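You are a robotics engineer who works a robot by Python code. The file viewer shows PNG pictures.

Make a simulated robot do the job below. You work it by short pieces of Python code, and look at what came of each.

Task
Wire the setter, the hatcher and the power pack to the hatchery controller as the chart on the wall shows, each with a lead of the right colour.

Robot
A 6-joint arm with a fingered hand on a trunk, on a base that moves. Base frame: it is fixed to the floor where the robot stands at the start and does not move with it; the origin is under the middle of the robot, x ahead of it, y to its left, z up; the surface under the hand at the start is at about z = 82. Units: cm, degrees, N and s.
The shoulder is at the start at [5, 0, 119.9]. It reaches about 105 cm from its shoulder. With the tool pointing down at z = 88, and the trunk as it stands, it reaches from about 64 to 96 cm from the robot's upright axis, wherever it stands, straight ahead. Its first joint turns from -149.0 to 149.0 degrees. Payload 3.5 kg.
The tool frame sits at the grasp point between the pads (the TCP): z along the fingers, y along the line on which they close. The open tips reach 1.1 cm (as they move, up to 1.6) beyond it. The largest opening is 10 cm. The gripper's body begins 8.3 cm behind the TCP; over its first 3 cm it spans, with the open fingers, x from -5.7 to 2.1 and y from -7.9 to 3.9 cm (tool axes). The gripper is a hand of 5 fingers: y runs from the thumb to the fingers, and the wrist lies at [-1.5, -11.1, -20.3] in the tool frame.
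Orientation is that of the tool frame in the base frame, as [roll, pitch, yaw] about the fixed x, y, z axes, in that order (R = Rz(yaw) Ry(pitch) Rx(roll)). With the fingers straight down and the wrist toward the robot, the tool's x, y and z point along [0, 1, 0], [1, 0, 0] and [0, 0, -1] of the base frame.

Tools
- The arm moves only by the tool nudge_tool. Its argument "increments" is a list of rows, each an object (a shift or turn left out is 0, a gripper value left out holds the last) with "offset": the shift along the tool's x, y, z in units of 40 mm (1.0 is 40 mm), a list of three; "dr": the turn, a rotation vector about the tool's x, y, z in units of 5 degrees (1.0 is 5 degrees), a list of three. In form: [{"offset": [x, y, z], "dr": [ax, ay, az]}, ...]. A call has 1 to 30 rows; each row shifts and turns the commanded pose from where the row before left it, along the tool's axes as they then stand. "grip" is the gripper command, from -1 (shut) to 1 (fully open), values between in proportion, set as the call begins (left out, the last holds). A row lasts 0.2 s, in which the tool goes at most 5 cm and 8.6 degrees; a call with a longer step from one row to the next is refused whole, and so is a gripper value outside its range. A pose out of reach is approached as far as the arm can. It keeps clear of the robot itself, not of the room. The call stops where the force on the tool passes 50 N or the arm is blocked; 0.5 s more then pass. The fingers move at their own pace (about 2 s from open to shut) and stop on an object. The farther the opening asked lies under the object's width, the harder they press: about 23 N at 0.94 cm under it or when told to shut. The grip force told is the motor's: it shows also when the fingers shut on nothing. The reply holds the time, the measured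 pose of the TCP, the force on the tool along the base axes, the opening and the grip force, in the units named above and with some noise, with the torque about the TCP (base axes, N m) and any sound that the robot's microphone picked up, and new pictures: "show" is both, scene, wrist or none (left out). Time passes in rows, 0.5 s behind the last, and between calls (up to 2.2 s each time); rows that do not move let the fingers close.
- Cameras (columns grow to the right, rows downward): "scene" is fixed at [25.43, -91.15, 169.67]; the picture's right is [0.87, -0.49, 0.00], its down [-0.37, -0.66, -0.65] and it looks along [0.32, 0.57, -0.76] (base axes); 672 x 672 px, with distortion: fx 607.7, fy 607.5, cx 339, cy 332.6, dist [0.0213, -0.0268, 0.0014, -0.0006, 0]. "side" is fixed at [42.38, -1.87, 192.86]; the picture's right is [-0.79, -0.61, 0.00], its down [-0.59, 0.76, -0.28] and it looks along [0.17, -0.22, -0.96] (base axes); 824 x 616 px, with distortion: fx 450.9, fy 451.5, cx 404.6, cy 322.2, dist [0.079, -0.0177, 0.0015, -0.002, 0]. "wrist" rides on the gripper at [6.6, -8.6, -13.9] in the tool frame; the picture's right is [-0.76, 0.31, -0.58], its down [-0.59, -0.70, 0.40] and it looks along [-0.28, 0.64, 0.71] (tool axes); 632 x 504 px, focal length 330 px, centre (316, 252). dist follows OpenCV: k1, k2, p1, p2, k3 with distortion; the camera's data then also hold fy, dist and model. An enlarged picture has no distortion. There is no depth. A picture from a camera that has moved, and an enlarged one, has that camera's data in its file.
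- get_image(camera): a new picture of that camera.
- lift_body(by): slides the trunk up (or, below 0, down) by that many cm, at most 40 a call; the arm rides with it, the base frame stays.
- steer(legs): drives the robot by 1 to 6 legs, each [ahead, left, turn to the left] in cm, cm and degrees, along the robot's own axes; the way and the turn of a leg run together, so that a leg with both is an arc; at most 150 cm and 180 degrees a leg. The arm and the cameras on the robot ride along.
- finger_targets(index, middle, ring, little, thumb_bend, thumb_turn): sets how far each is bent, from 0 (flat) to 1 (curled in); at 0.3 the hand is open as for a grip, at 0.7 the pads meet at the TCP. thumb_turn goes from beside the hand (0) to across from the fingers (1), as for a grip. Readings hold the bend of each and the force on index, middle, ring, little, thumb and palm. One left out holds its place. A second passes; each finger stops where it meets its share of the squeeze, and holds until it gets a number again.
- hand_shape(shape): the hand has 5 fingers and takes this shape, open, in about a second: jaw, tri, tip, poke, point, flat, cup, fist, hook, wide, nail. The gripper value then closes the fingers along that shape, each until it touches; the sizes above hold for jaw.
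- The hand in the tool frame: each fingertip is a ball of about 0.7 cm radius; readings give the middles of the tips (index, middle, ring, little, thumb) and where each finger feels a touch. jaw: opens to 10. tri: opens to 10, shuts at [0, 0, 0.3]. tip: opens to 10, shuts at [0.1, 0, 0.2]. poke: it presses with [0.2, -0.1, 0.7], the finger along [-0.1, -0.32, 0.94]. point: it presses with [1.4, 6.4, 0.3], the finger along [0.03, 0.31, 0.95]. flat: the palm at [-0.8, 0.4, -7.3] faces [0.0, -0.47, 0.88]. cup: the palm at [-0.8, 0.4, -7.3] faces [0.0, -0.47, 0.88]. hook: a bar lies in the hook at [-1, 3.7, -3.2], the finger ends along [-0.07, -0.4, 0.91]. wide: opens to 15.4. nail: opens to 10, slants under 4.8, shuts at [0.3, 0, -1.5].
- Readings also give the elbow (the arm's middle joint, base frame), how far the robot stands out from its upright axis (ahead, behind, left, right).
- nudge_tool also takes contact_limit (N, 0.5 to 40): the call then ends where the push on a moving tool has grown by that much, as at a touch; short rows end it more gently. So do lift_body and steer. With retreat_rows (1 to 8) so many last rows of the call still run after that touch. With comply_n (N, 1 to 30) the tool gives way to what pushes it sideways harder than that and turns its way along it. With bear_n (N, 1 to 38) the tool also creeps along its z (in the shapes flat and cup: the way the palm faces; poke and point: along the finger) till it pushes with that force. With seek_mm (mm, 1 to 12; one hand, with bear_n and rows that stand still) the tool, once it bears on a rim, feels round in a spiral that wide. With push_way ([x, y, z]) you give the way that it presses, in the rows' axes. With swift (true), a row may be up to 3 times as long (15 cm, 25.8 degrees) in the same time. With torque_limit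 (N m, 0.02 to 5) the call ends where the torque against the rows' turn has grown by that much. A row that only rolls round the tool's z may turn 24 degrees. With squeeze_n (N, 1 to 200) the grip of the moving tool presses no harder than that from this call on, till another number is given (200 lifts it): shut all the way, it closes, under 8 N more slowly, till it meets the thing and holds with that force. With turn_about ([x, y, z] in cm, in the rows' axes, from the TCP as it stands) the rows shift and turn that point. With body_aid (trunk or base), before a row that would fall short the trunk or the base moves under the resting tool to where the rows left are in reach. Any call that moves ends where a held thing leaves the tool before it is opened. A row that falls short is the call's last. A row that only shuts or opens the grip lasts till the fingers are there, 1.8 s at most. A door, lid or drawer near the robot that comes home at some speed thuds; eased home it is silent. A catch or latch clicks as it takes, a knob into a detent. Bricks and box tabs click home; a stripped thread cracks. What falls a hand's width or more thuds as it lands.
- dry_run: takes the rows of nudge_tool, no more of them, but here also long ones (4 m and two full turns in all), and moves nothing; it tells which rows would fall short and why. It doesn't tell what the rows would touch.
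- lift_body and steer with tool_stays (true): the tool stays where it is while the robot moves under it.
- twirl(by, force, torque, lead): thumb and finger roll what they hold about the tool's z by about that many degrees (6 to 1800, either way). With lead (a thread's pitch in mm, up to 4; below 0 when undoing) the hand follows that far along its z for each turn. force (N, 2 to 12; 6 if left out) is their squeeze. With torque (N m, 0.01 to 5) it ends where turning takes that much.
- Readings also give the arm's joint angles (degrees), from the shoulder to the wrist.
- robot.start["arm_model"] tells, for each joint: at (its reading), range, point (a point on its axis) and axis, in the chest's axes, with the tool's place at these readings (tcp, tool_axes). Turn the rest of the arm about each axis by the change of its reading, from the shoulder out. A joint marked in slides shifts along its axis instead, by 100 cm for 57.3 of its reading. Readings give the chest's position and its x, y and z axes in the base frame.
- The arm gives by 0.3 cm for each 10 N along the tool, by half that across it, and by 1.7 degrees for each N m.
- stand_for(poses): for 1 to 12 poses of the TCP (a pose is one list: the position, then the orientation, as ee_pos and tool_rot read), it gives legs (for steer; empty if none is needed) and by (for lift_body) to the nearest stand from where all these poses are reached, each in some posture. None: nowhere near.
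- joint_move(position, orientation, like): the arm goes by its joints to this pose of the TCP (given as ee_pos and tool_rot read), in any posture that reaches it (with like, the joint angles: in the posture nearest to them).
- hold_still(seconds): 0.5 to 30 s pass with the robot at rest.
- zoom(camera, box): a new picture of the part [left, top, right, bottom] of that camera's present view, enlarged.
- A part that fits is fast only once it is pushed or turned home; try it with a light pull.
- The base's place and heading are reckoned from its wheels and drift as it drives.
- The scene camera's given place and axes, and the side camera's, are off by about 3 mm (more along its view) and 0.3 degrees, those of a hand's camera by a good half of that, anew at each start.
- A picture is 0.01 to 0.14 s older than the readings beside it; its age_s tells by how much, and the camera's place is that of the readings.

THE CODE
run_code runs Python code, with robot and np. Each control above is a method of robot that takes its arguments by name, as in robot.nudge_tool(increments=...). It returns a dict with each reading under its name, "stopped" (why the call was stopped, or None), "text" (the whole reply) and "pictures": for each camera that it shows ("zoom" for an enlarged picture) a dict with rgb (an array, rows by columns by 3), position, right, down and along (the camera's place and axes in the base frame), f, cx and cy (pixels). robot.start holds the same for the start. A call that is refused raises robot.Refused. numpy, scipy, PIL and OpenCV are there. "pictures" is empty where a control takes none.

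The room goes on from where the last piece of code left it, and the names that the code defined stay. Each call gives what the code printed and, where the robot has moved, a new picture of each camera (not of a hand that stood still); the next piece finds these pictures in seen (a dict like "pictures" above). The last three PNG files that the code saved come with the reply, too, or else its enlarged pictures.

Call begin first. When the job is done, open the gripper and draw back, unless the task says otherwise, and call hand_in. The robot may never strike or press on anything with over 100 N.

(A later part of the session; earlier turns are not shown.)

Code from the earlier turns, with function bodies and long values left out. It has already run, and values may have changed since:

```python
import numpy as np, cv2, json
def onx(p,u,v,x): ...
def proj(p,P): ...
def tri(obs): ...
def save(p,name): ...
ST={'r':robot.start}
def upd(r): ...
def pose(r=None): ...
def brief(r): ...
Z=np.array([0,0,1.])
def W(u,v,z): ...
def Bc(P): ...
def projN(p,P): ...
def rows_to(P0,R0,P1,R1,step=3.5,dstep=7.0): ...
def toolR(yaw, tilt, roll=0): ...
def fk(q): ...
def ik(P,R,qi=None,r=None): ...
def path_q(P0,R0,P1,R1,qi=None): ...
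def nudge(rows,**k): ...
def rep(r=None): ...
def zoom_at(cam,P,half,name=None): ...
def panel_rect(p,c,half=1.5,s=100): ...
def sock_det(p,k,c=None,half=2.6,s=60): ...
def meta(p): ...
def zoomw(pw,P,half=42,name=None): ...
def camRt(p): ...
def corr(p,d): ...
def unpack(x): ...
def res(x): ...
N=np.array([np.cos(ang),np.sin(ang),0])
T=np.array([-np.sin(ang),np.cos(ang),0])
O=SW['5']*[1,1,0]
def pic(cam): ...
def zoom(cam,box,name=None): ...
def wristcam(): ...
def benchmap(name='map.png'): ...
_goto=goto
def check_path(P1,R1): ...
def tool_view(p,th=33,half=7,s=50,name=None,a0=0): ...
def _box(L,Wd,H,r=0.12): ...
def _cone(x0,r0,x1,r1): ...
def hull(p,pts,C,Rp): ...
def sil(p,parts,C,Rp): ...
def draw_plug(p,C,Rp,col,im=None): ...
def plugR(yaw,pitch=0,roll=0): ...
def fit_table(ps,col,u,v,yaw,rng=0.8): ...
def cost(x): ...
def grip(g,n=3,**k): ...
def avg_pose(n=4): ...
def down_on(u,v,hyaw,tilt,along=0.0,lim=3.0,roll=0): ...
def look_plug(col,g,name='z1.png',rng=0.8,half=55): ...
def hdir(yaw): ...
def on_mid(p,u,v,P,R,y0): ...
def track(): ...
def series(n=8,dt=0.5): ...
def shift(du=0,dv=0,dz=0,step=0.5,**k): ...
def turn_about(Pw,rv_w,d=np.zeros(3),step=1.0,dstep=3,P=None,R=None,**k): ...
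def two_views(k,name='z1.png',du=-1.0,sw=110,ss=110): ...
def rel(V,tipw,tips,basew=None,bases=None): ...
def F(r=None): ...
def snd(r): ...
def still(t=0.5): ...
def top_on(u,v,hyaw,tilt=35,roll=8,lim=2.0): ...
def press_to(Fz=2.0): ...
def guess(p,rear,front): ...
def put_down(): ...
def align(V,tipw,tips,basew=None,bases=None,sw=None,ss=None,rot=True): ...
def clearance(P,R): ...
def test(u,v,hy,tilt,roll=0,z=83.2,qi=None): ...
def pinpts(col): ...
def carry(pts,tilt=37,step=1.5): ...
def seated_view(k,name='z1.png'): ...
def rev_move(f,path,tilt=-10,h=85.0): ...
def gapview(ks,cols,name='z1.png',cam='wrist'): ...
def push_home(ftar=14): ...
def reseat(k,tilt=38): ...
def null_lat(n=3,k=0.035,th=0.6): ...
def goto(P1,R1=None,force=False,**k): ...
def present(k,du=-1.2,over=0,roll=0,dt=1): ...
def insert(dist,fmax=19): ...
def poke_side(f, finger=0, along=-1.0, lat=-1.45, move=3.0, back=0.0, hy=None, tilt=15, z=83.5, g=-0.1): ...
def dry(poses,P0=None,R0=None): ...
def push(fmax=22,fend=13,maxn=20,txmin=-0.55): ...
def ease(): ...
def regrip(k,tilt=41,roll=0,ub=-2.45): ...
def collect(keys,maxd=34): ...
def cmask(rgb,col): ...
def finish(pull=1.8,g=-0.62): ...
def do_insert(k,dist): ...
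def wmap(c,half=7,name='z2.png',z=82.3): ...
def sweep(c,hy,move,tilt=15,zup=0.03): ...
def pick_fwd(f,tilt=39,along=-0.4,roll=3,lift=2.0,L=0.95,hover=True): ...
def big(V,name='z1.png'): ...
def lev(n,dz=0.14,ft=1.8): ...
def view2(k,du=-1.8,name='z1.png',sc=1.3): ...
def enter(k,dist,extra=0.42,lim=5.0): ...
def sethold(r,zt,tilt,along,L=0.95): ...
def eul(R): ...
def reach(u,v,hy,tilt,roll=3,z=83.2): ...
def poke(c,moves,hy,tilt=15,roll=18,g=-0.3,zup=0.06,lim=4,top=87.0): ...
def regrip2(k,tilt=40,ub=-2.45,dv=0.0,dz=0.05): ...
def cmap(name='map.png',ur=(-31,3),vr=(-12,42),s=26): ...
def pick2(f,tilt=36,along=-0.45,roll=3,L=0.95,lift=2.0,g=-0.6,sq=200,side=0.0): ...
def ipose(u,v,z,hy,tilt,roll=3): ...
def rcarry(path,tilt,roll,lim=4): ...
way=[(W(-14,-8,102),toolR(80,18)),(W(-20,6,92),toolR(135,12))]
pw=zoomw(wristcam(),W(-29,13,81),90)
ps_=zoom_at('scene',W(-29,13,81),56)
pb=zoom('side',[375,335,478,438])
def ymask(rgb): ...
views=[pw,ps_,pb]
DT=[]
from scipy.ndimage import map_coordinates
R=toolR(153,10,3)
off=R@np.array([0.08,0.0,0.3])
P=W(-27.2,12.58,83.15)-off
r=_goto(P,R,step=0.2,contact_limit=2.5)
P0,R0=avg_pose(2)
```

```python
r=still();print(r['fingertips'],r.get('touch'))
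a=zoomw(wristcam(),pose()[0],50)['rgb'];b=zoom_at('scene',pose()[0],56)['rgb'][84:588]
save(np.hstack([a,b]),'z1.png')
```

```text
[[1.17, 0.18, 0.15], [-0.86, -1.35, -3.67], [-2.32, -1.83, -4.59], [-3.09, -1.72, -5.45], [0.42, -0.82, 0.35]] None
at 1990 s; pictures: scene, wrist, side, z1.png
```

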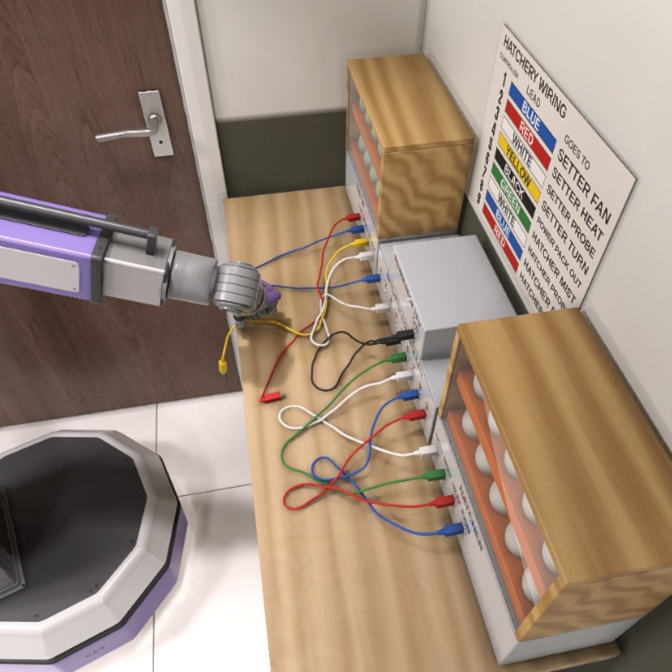

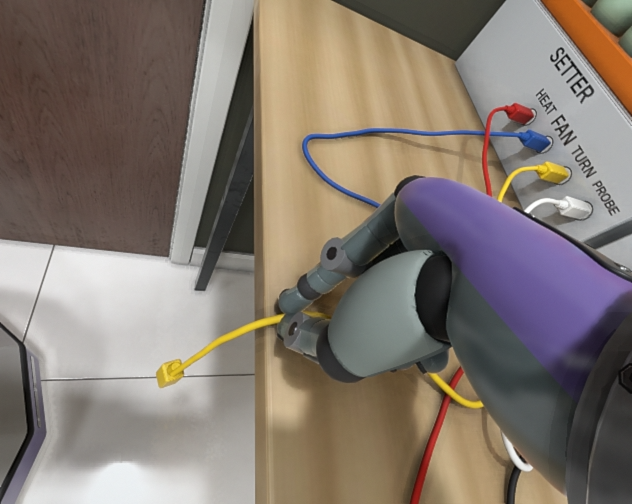

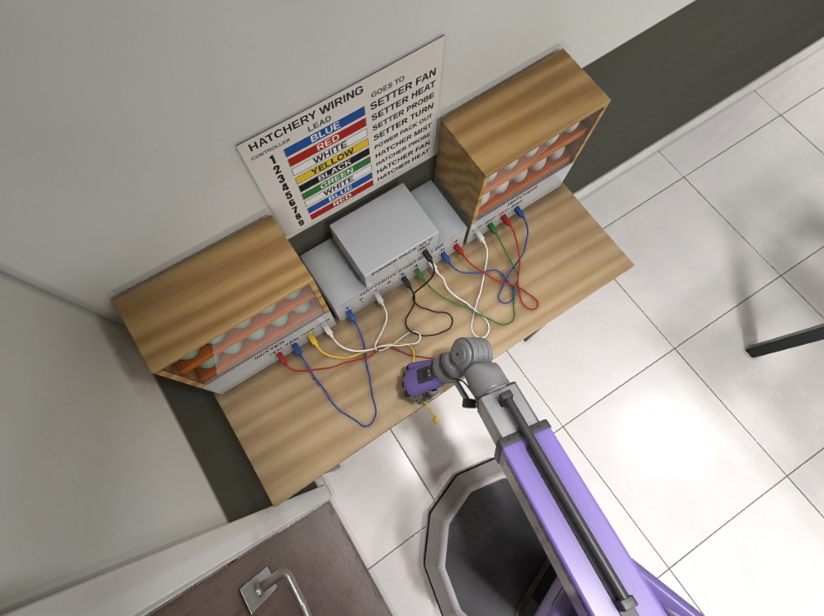

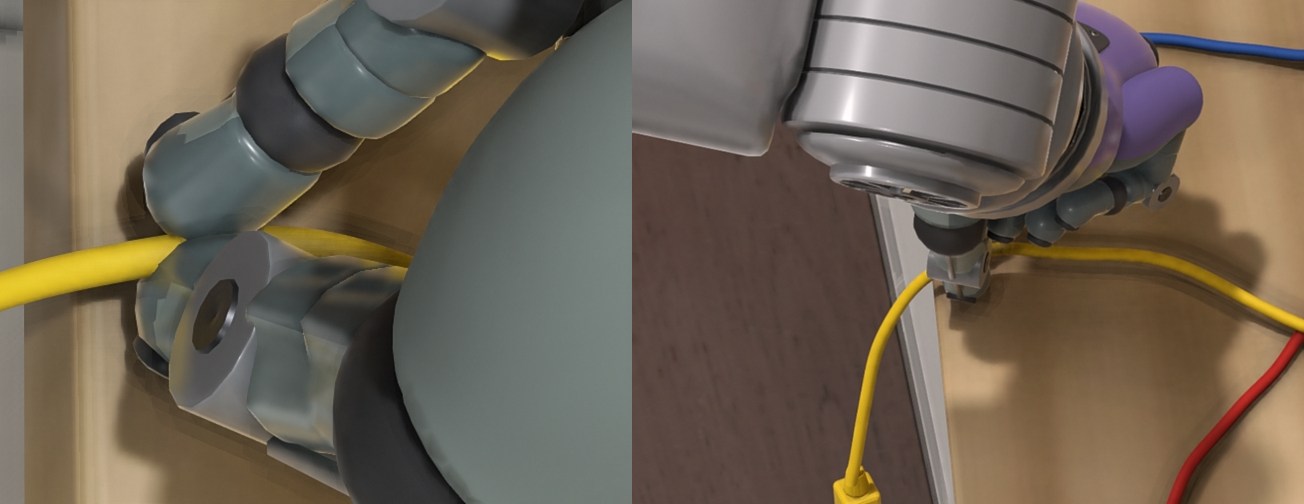

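```python
shift(dz=3.0,step=0.4,contact_limit=4);still(1.0);rep();print(ST['r']['fingertips'][0],ST['r']['fingertips'][4],ST['r'].get('touch'))
a=zoomw(wristcam(),pose()[0],60)['rgb'];b=zoom_at('scene',pose()[0]-Z*4,56)['rgb'][84:588]
save(np.hstack([a,b]),'z1.png')
```

```text
t=1995 uvz [-27.24  12.68  86.41] yaw 153.0 tilt 10.2 F [-0.11 -0.07 -0.54] gap 0.01 ff [0.0, 0.1, 0.0, 0.0, 0.1, 0.0] q [29.1, 75.7, 0.0, 3.3, 36.4, -77.0, -78.6] 
[0.29, 0.27, 0.11] [-0.19, -0.65, 0.28] None
at 1995 s; pictures: scene, wrist, side, z1.png
```

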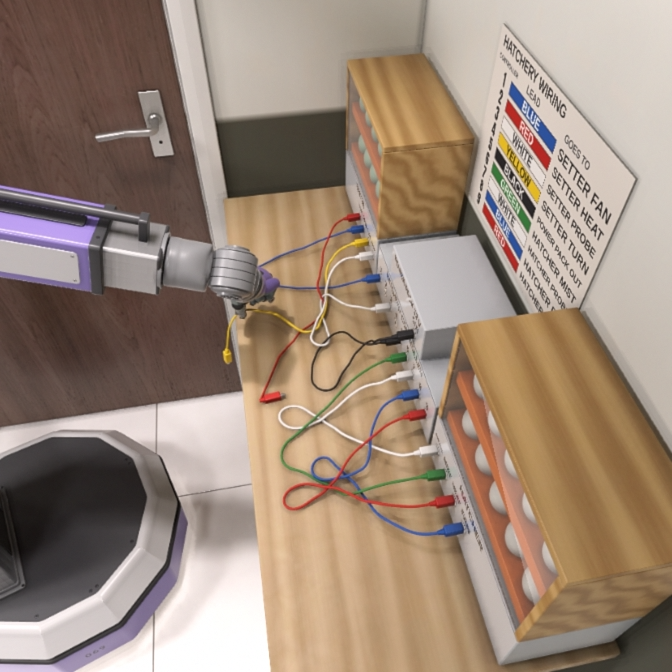

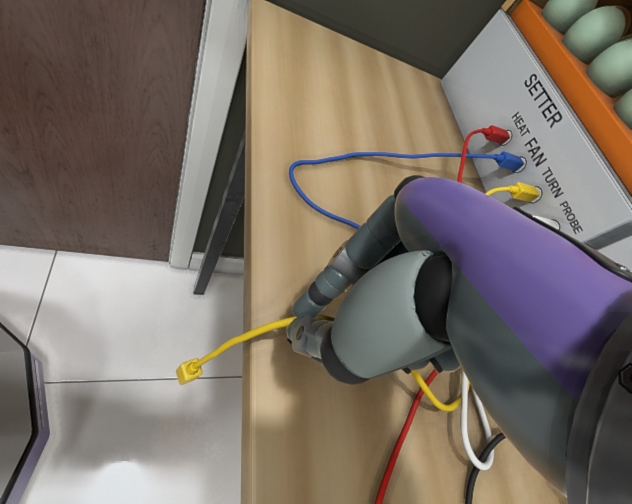

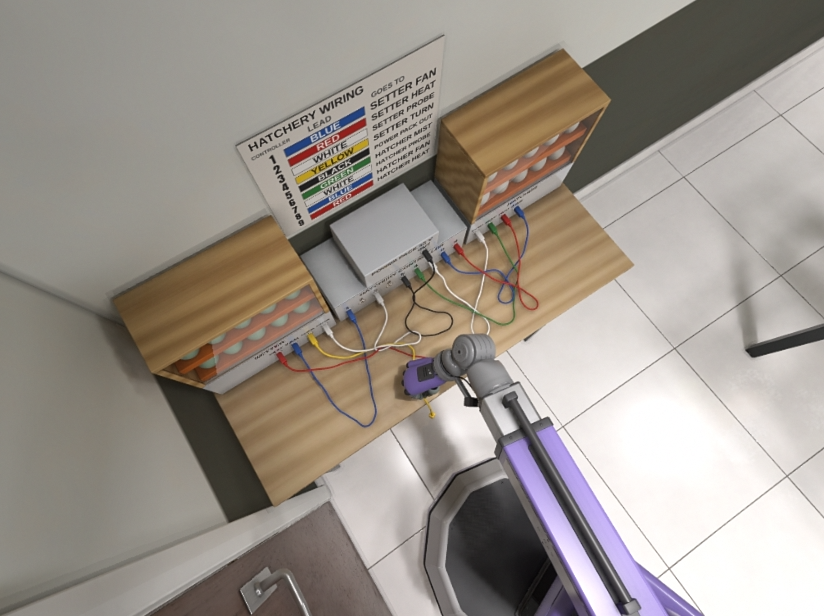

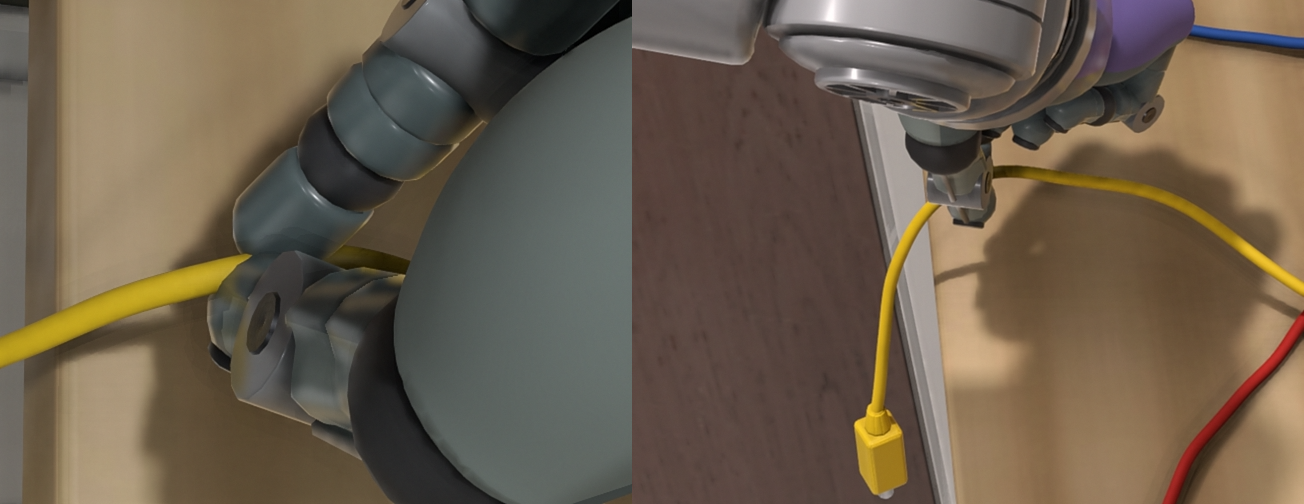

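```python
import inspect
print(rep())
r=robot.get_image(camera='scene'); 
from PIL import Image
Image.fromarray(r['pictures']['scene']['rgb']).save('s.png')
r=robot.get_image(camera='side'); Image.fromarray(r['pictures']['side']['rgb']).save('d.png')
r=robot.get_image(camera='wrist'); Image.fromarray(r['pictures']['wrist']['rgb']).save('w.png')
```

```text
t=1995 uvz [-27.24  12.68  86.41] yaw 153.0 tilt 10.2 F [-0.11 -0.07 -0.54] gap 0.01 ff [0.0, 0.1, 0.0, 0.0, 0.1, 0.0] q [29.1, 75.7, 0.0, 3.3, 36.4, -77.0, -78.6] 
None
at 1995 s; pictures: s.png, d.png, w.png
```

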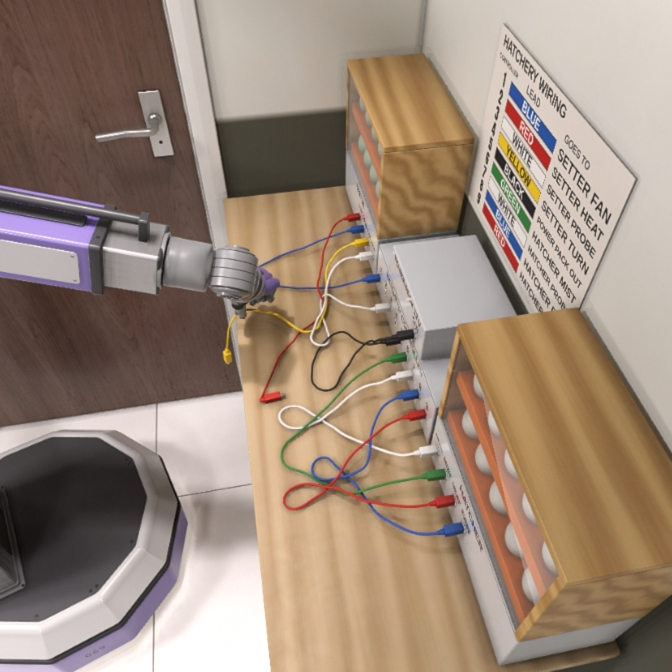

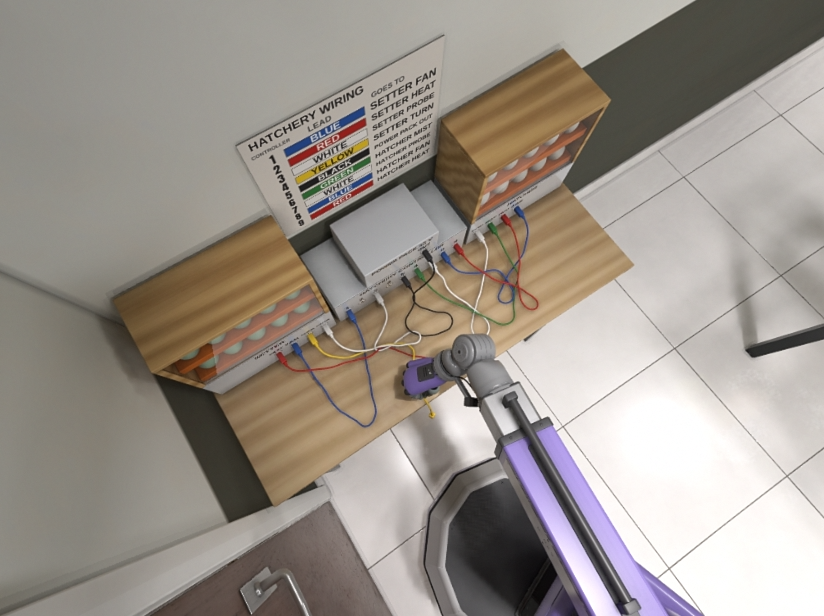

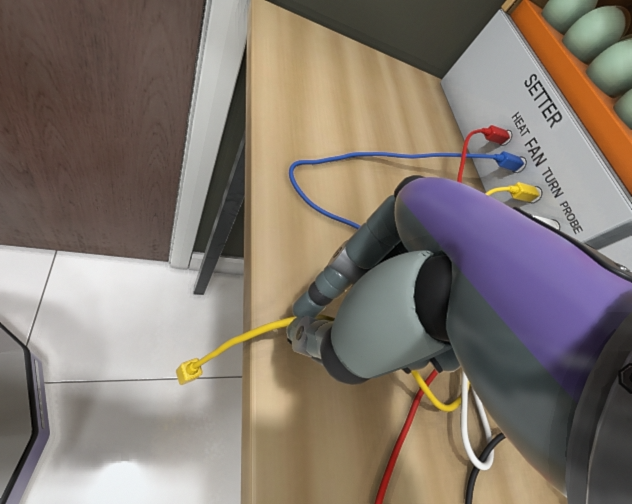

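```python
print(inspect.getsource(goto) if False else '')
r=shift(0,0,4,step=0.7)
rep()
zoom('scene',[170,220,370,420],'z1.png')
r=robot.get_image(camera='wrist'); Image.fromarray(r['pictures']['wrist']['rgb']).save('w.png')
```

```text
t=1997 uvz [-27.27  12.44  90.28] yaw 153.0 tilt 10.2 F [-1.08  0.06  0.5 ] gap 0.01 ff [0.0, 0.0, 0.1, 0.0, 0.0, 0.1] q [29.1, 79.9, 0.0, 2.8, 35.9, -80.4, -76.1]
at 1997 s; pictures: scene, wrist, side, z1.png, w.png
```

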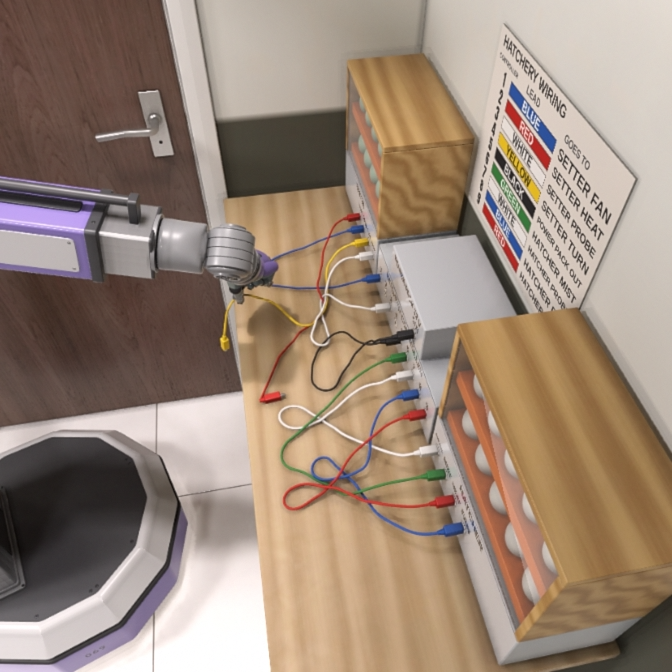

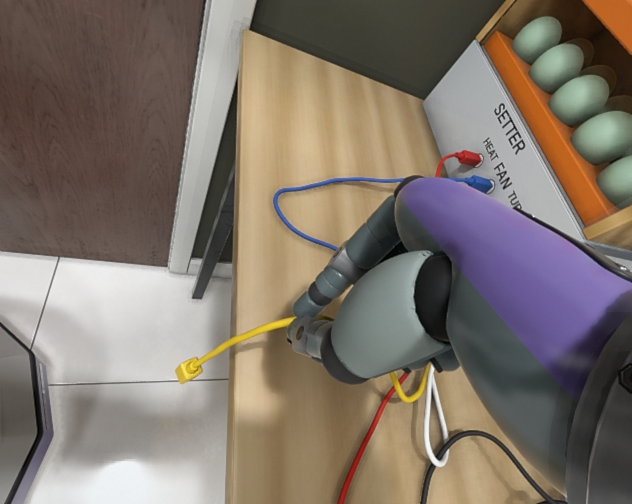

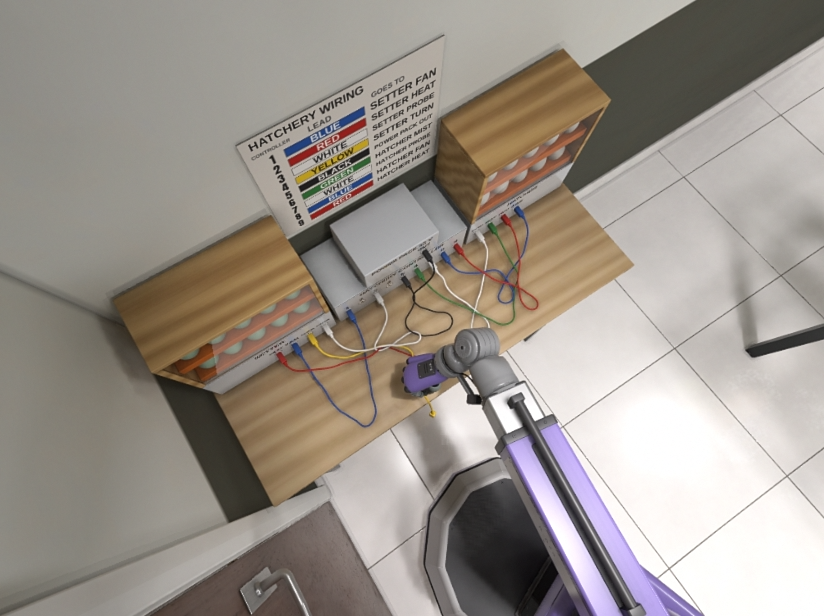

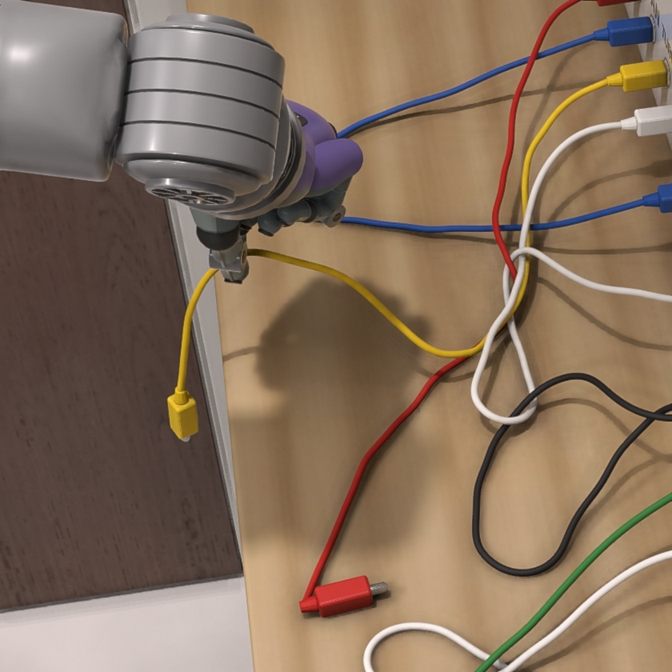

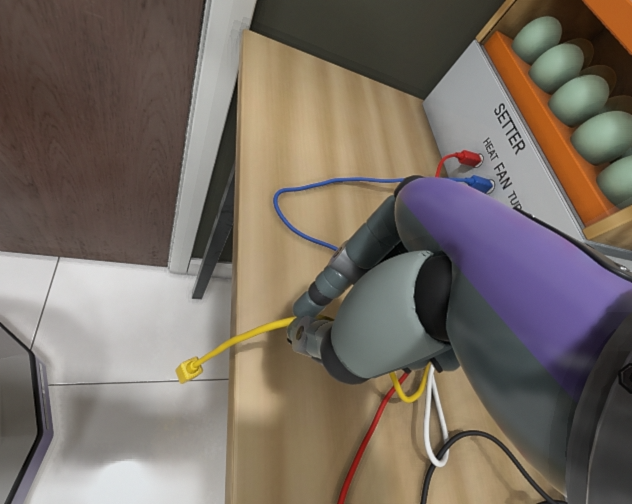

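```python
R0=toolR(153,10,3)
goto(W(-25.5,12.2,94),None,step=0.7); rep()
goto(W(-23.5,12.2,97.5),None,step=0.7); rep()
zoom('scene',[170,200,370,400],'z1.png')
```

```text
t=1999 uvz [-25.39  12.36  94.11] yaw 152.7 tilt 10.3 F [ 0.16  0.47 -0.5 ] gap 0.01 ff [0.1, 0.0, 0.1, 0.0, 0.1, 0.0] q [29.0, 84.2, 0.0, 3.5, 35.5, -83.8, -73.4] 
t=2001 uvz [-23.4   12.04  97.5 ] yaw 152.8 tilt 10.3 F [ 0.95 -0.31 -0.5 ] gap 0.01 ff [0.0, 0.1, 0.0, 0.0, 0.0, 0.0] q [28.8, 87.8, 0.0, 4.5, 35.4, -86.7, -71.2]
at 2001 s; pictures: scene, wrist, side, z1.png
```

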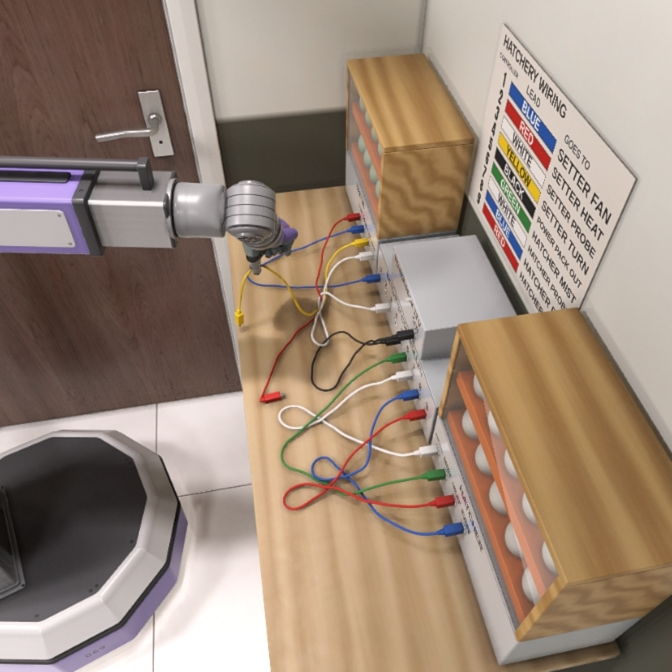

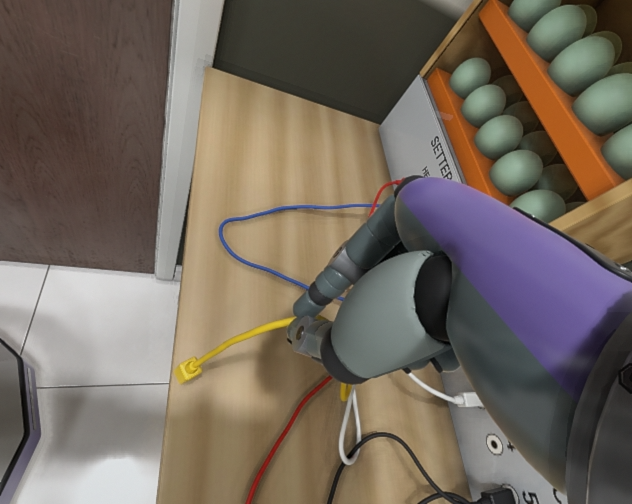

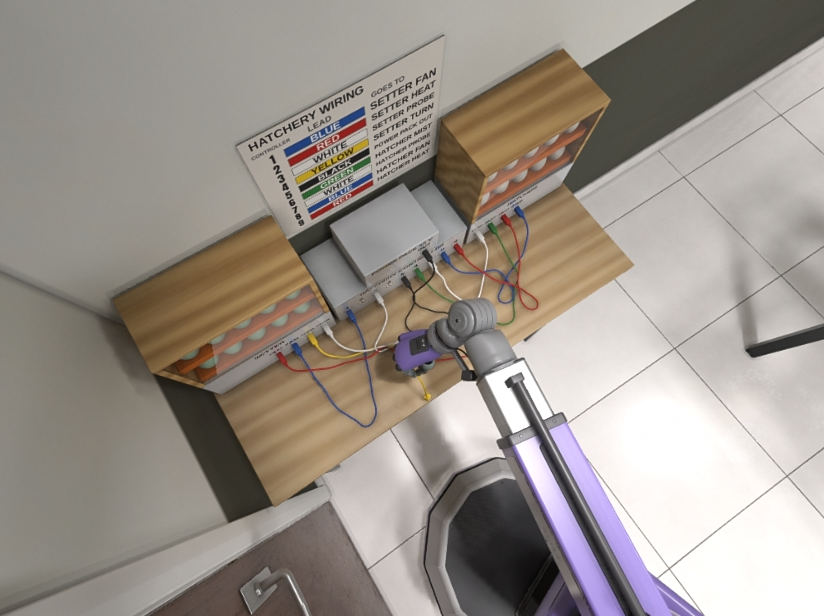

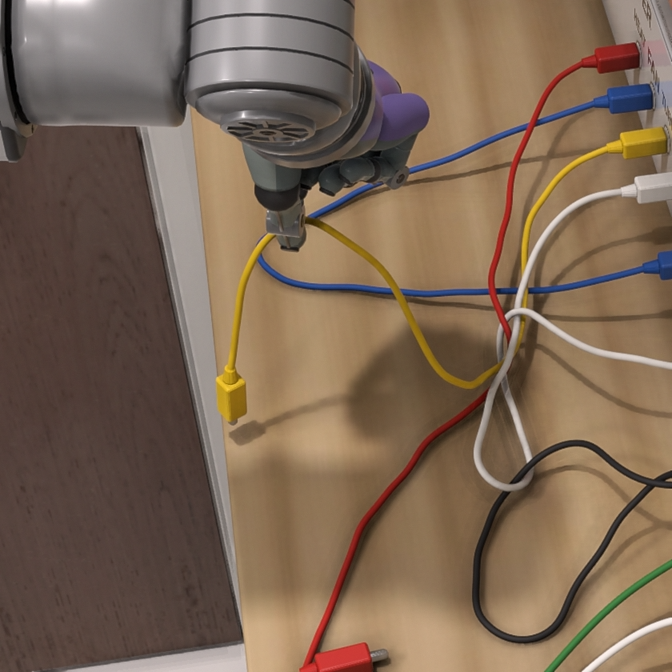

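```python
path=[(W(-20.5,12.5,99.3),toolR(140,10,3)),(W(-19,14.5,99.3),toolR(120,10,3)),(W(-18,18,99),toolR(100,10,3)),(W(-18,21.5,98),toolR(95,10,3))]
print(dry(path))
for P,R in path[:2]:
    goto(P,R,step=0.7,dstep=3); rep()
zoom('scene',[190,180,390,380],'z1.png')
```

```text
ok
t=2002 uvz [-20.5  12.5  99.3] yaw 140.4 tilt 9.7 F [0.54 0.6  0.2 ] gap 0.01 ff [0.1, 0.0, 0.1, 0.0, 0.0, 0.0] q [28.0, 89.7, 0.0, 4.6, 34.1, -80.2, -59.3] 
t=2004 uvz [-19.09  14.57  99.37] yaw 119.7 tilt 10.0 F [-0.13 -0.25 -0.4 ] gap 0.01 ff [0.0, 0.0, 0.0, 0.1, 0.0, 0.1] q [24.4, 89.7, 0.0, 3.1, 28.2, -67.9, -37.7]
at 2004 s; pictures: scene, wrist, side, z1.png
```

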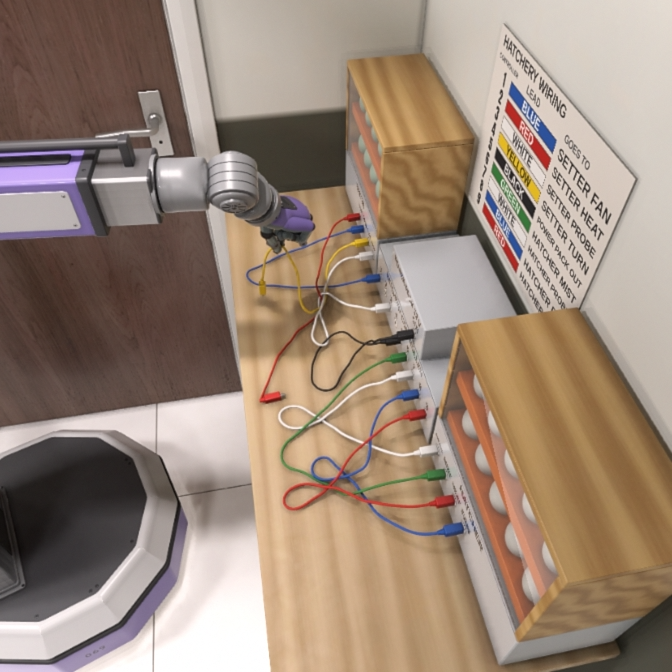

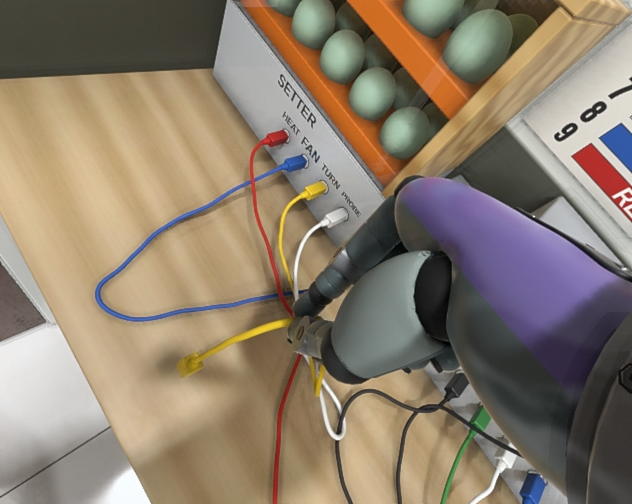

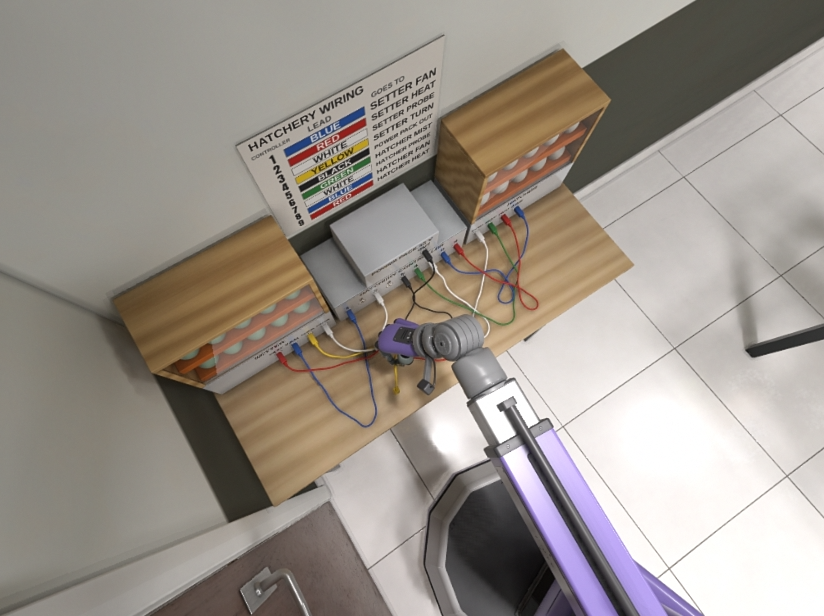

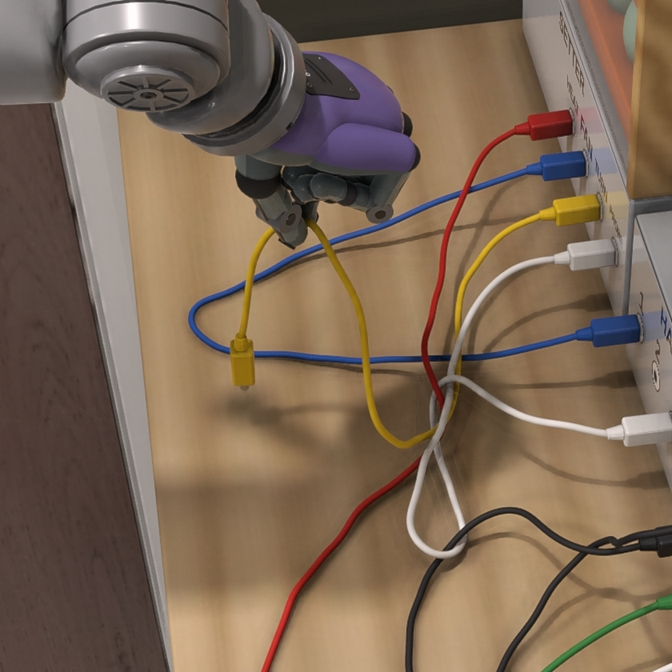

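```python
goto(W(-18,18.5,99.5),toolR(100,10,3),step=0.7,dstep=3); rep()
goto(W(-17.5,22,99.2),toolR(90,10,3),step=0.7,dstep=3); rep()
still(1.0)
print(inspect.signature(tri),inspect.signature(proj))
zoom('scene',[190,170,390,370],'z1.png')
zoom('side',[290,290,450,450],'z2.png')
```

```text
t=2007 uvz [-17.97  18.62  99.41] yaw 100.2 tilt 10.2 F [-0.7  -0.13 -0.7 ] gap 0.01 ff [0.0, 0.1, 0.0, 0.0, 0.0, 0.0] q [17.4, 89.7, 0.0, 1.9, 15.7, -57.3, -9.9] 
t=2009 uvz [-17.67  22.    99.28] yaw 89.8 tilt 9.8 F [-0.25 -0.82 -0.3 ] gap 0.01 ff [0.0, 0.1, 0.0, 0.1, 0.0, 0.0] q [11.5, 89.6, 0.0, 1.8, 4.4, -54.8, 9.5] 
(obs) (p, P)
at 2010 s; pictures: scene, wrist, side, z1.png, z2.png
```

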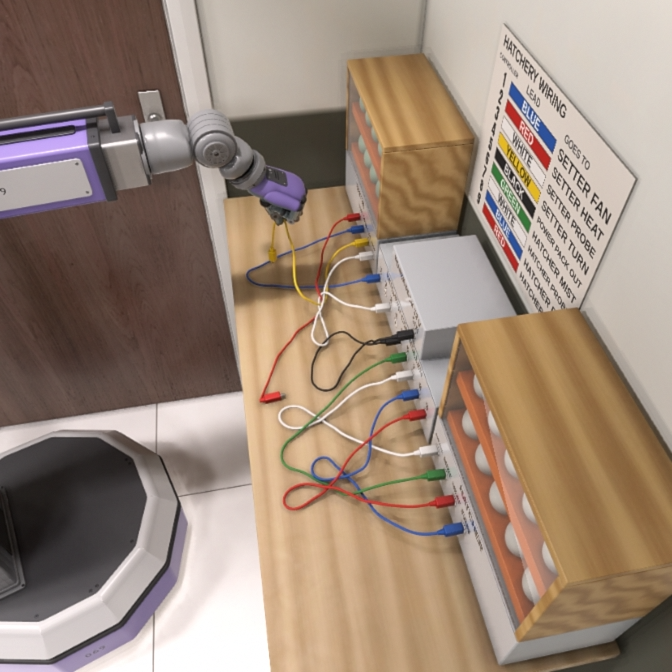

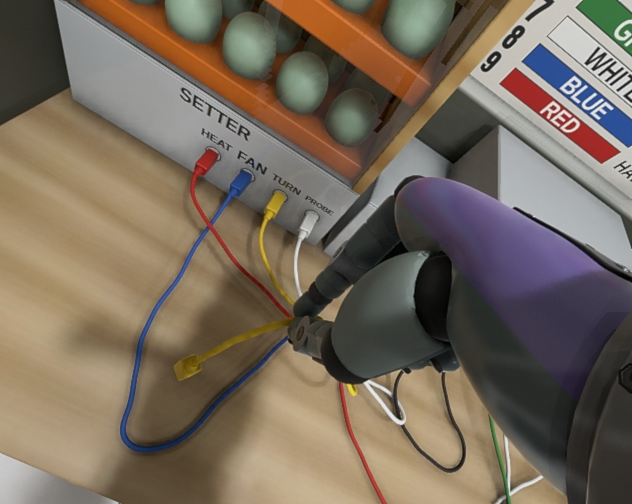

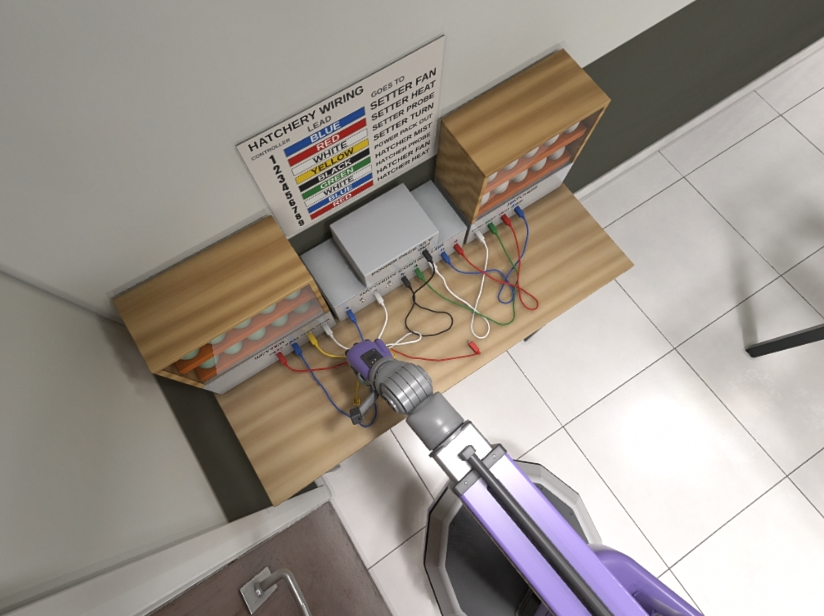

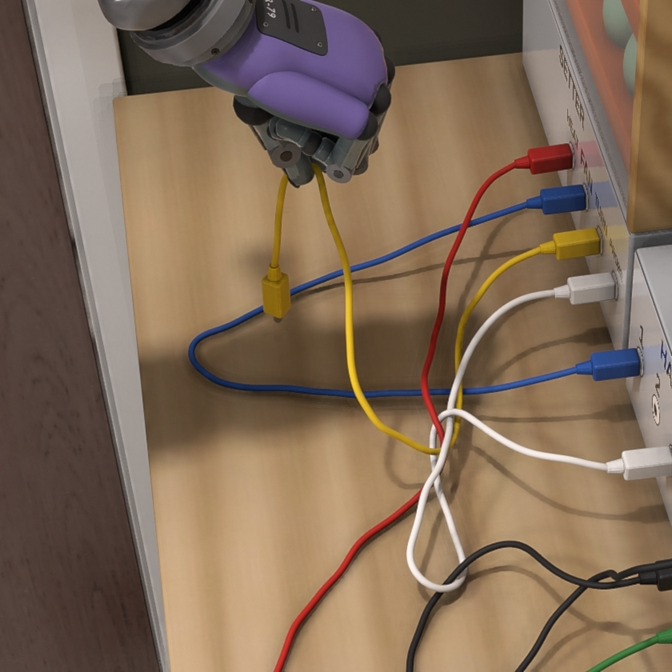

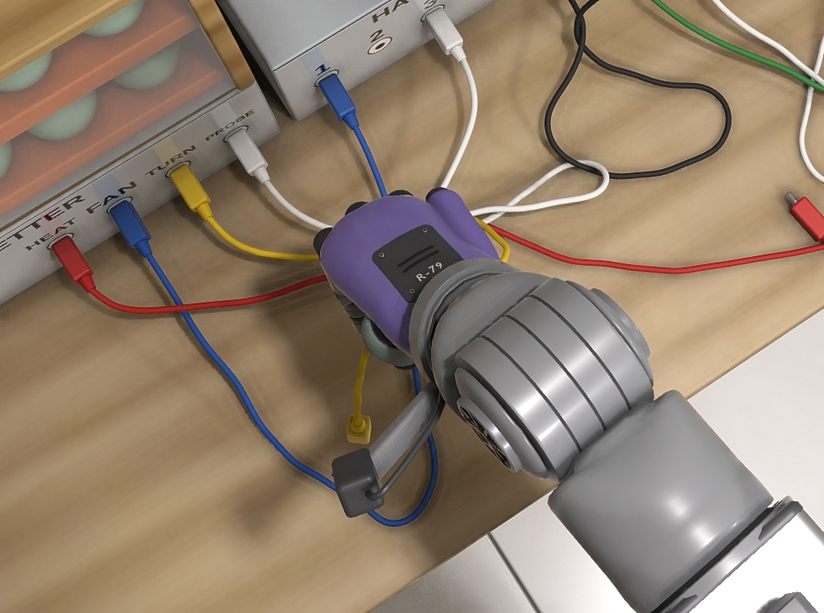

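```python
pw=seen['wrist']; ps=seen['scene']; pd=seen['side']
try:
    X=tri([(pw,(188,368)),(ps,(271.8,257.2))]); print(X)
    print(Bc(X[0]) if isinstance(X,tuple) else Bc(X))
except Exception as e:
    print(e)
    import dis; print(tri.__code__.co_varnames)
```

```text
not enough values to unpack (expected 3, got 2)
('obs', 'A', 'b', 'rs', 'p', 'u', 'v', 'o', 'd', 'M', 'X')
at 2010 s; pictures: none, as the robot has not moved
```

```python
X=tri([(pw,188,368),(ps,271.8,257.2)]); print(X)
print(Bc(X[0]) if isinstance(X,tuple) else Bc(X))
X=tri([(pw,188,368),(ps,271.8,257.2),(pd,290+360*160/824,290+430*160/824+ (160-617*160/824)/2)]); print(Bc(X[0]) if isinstance(X,tuple) else Bc(X))
```

```text
(array([58.57, -4.32, 86.32]), [0.12, 0.12])
[-19.73  25.9   86.32]
[-19.55  25.14  87.  ]
at 2010 s; pictures: none, as the robot has not moved
```

```python
path=[(W(-15.7,23.6,99.0),toolR(85,10,3)),(W(-15.9,23.0,97.0),toolR(82,10,3)),(W(-18,19,94.3),toolR(78,10,3)),(W(-20.3,15.8,90.5),toolR(74,10,3)),(W(-21.8,13.8,86.5),toolR(72,10,3)),(W(-22.3,13.0,84.0),toolR(70,10,3))]
print(dry(path))
for P,R in path[:3]:
    goto(P,R,step=0.5,dstep=3); rep()
zoom('scene',[200,190,380,370],'z1.png')
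```

```text
would fall short: row 5, 6 (row 5: joint 3 at its end (1 is at the shoulder); short by 3.6 cm and 2.0 degrees;
t=2012 uvz [-15.6   23.31  99.03] yaw 85.0 tilt 9.9 F [-0.25 -0.82 -0.1 ] gap 0.01 ff [0.0, 0.0, 0.0, 0.0, 0.0, 0.0] q [9.1, 89.4, 0.0, 2.9, -0.4, -54.2, 18.2] 
t=2013 uvz [-15.85  23.24  96.97] yaw 82.0 tilt 9.9 F [ 0.03 -0.09 -0.8 ] gap 0.01 ff [0.0, 0.0, 0.0, 0.1, 0.0, 0.0] q [8.7, 87.1, 0.0, 2.7, -2.8, -52.2, 22.3] 
t=2016 uvz [-17.89  19.04  94.26] yaw 78.1 tilt 10.3 F [-1.3   0.72 -0.5 ] gap 0.01 ff [0.0, 0.1, 0.0, 0.1, 0.0, 0.0] q [12.3, 83.9, 0.0, 1.2, -3.1, -48.6, 23.3]
at 2016 s; pictures: scene, wrist, side, z1.png
```

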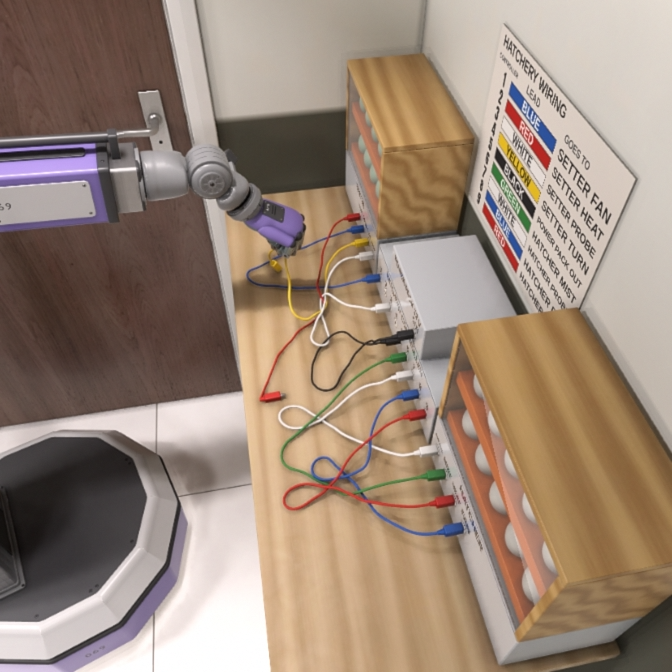

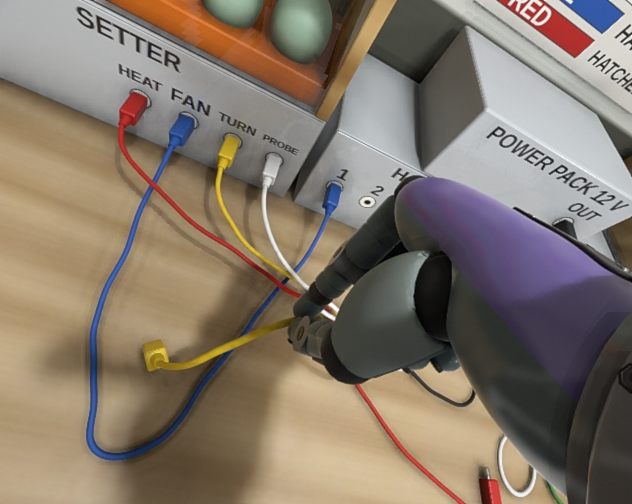

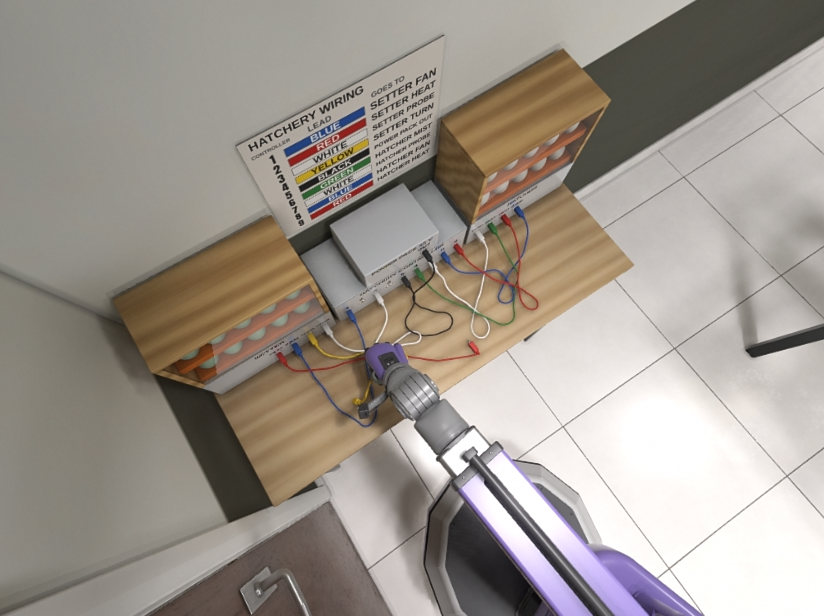

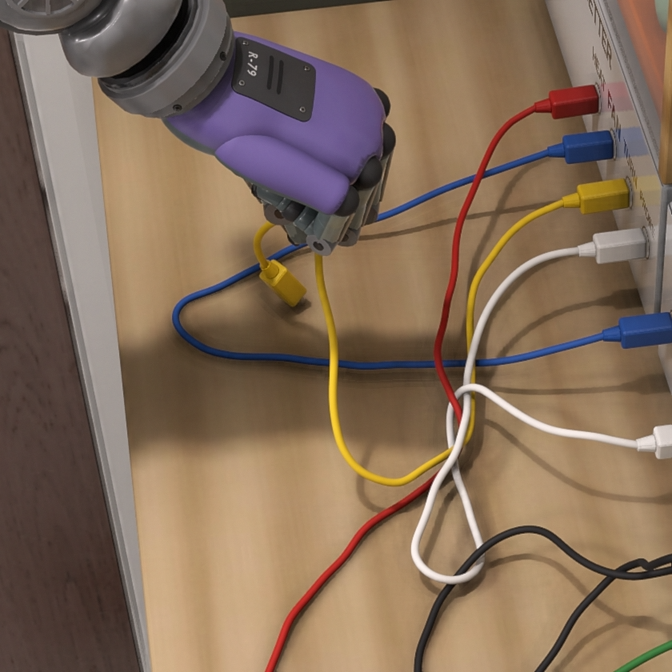

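```python
for yw in (80,90,100):
  for u in (-22,-20.5):
    path=[(W(u+1.5,16,90.5),toolR((78+yw)/2,10,3)),(W(u+0.3,14,86.5),toolR(yw,10,3)),(W(u,13.0,84.0),toolR(yw,10,3))]
    print(yw,u,dry(path))
```

```text
80 -22 would fall short: row 1, 2, 3 (row 1: joint 3 at its end (1 is at the shoulder); short by 1.0 cm and 0.0 degre
80 -20.5 ok
90 -22 would fall short: row 1 (row 1: joint 3 at its end (1 is at the shoulder); short by 0.7 cm and 1.0 degrees; an
90 -20.5 ok
100 -22 ok
100 -20.5 ok
at 2016 s; pictures: scene, wrist, side
```

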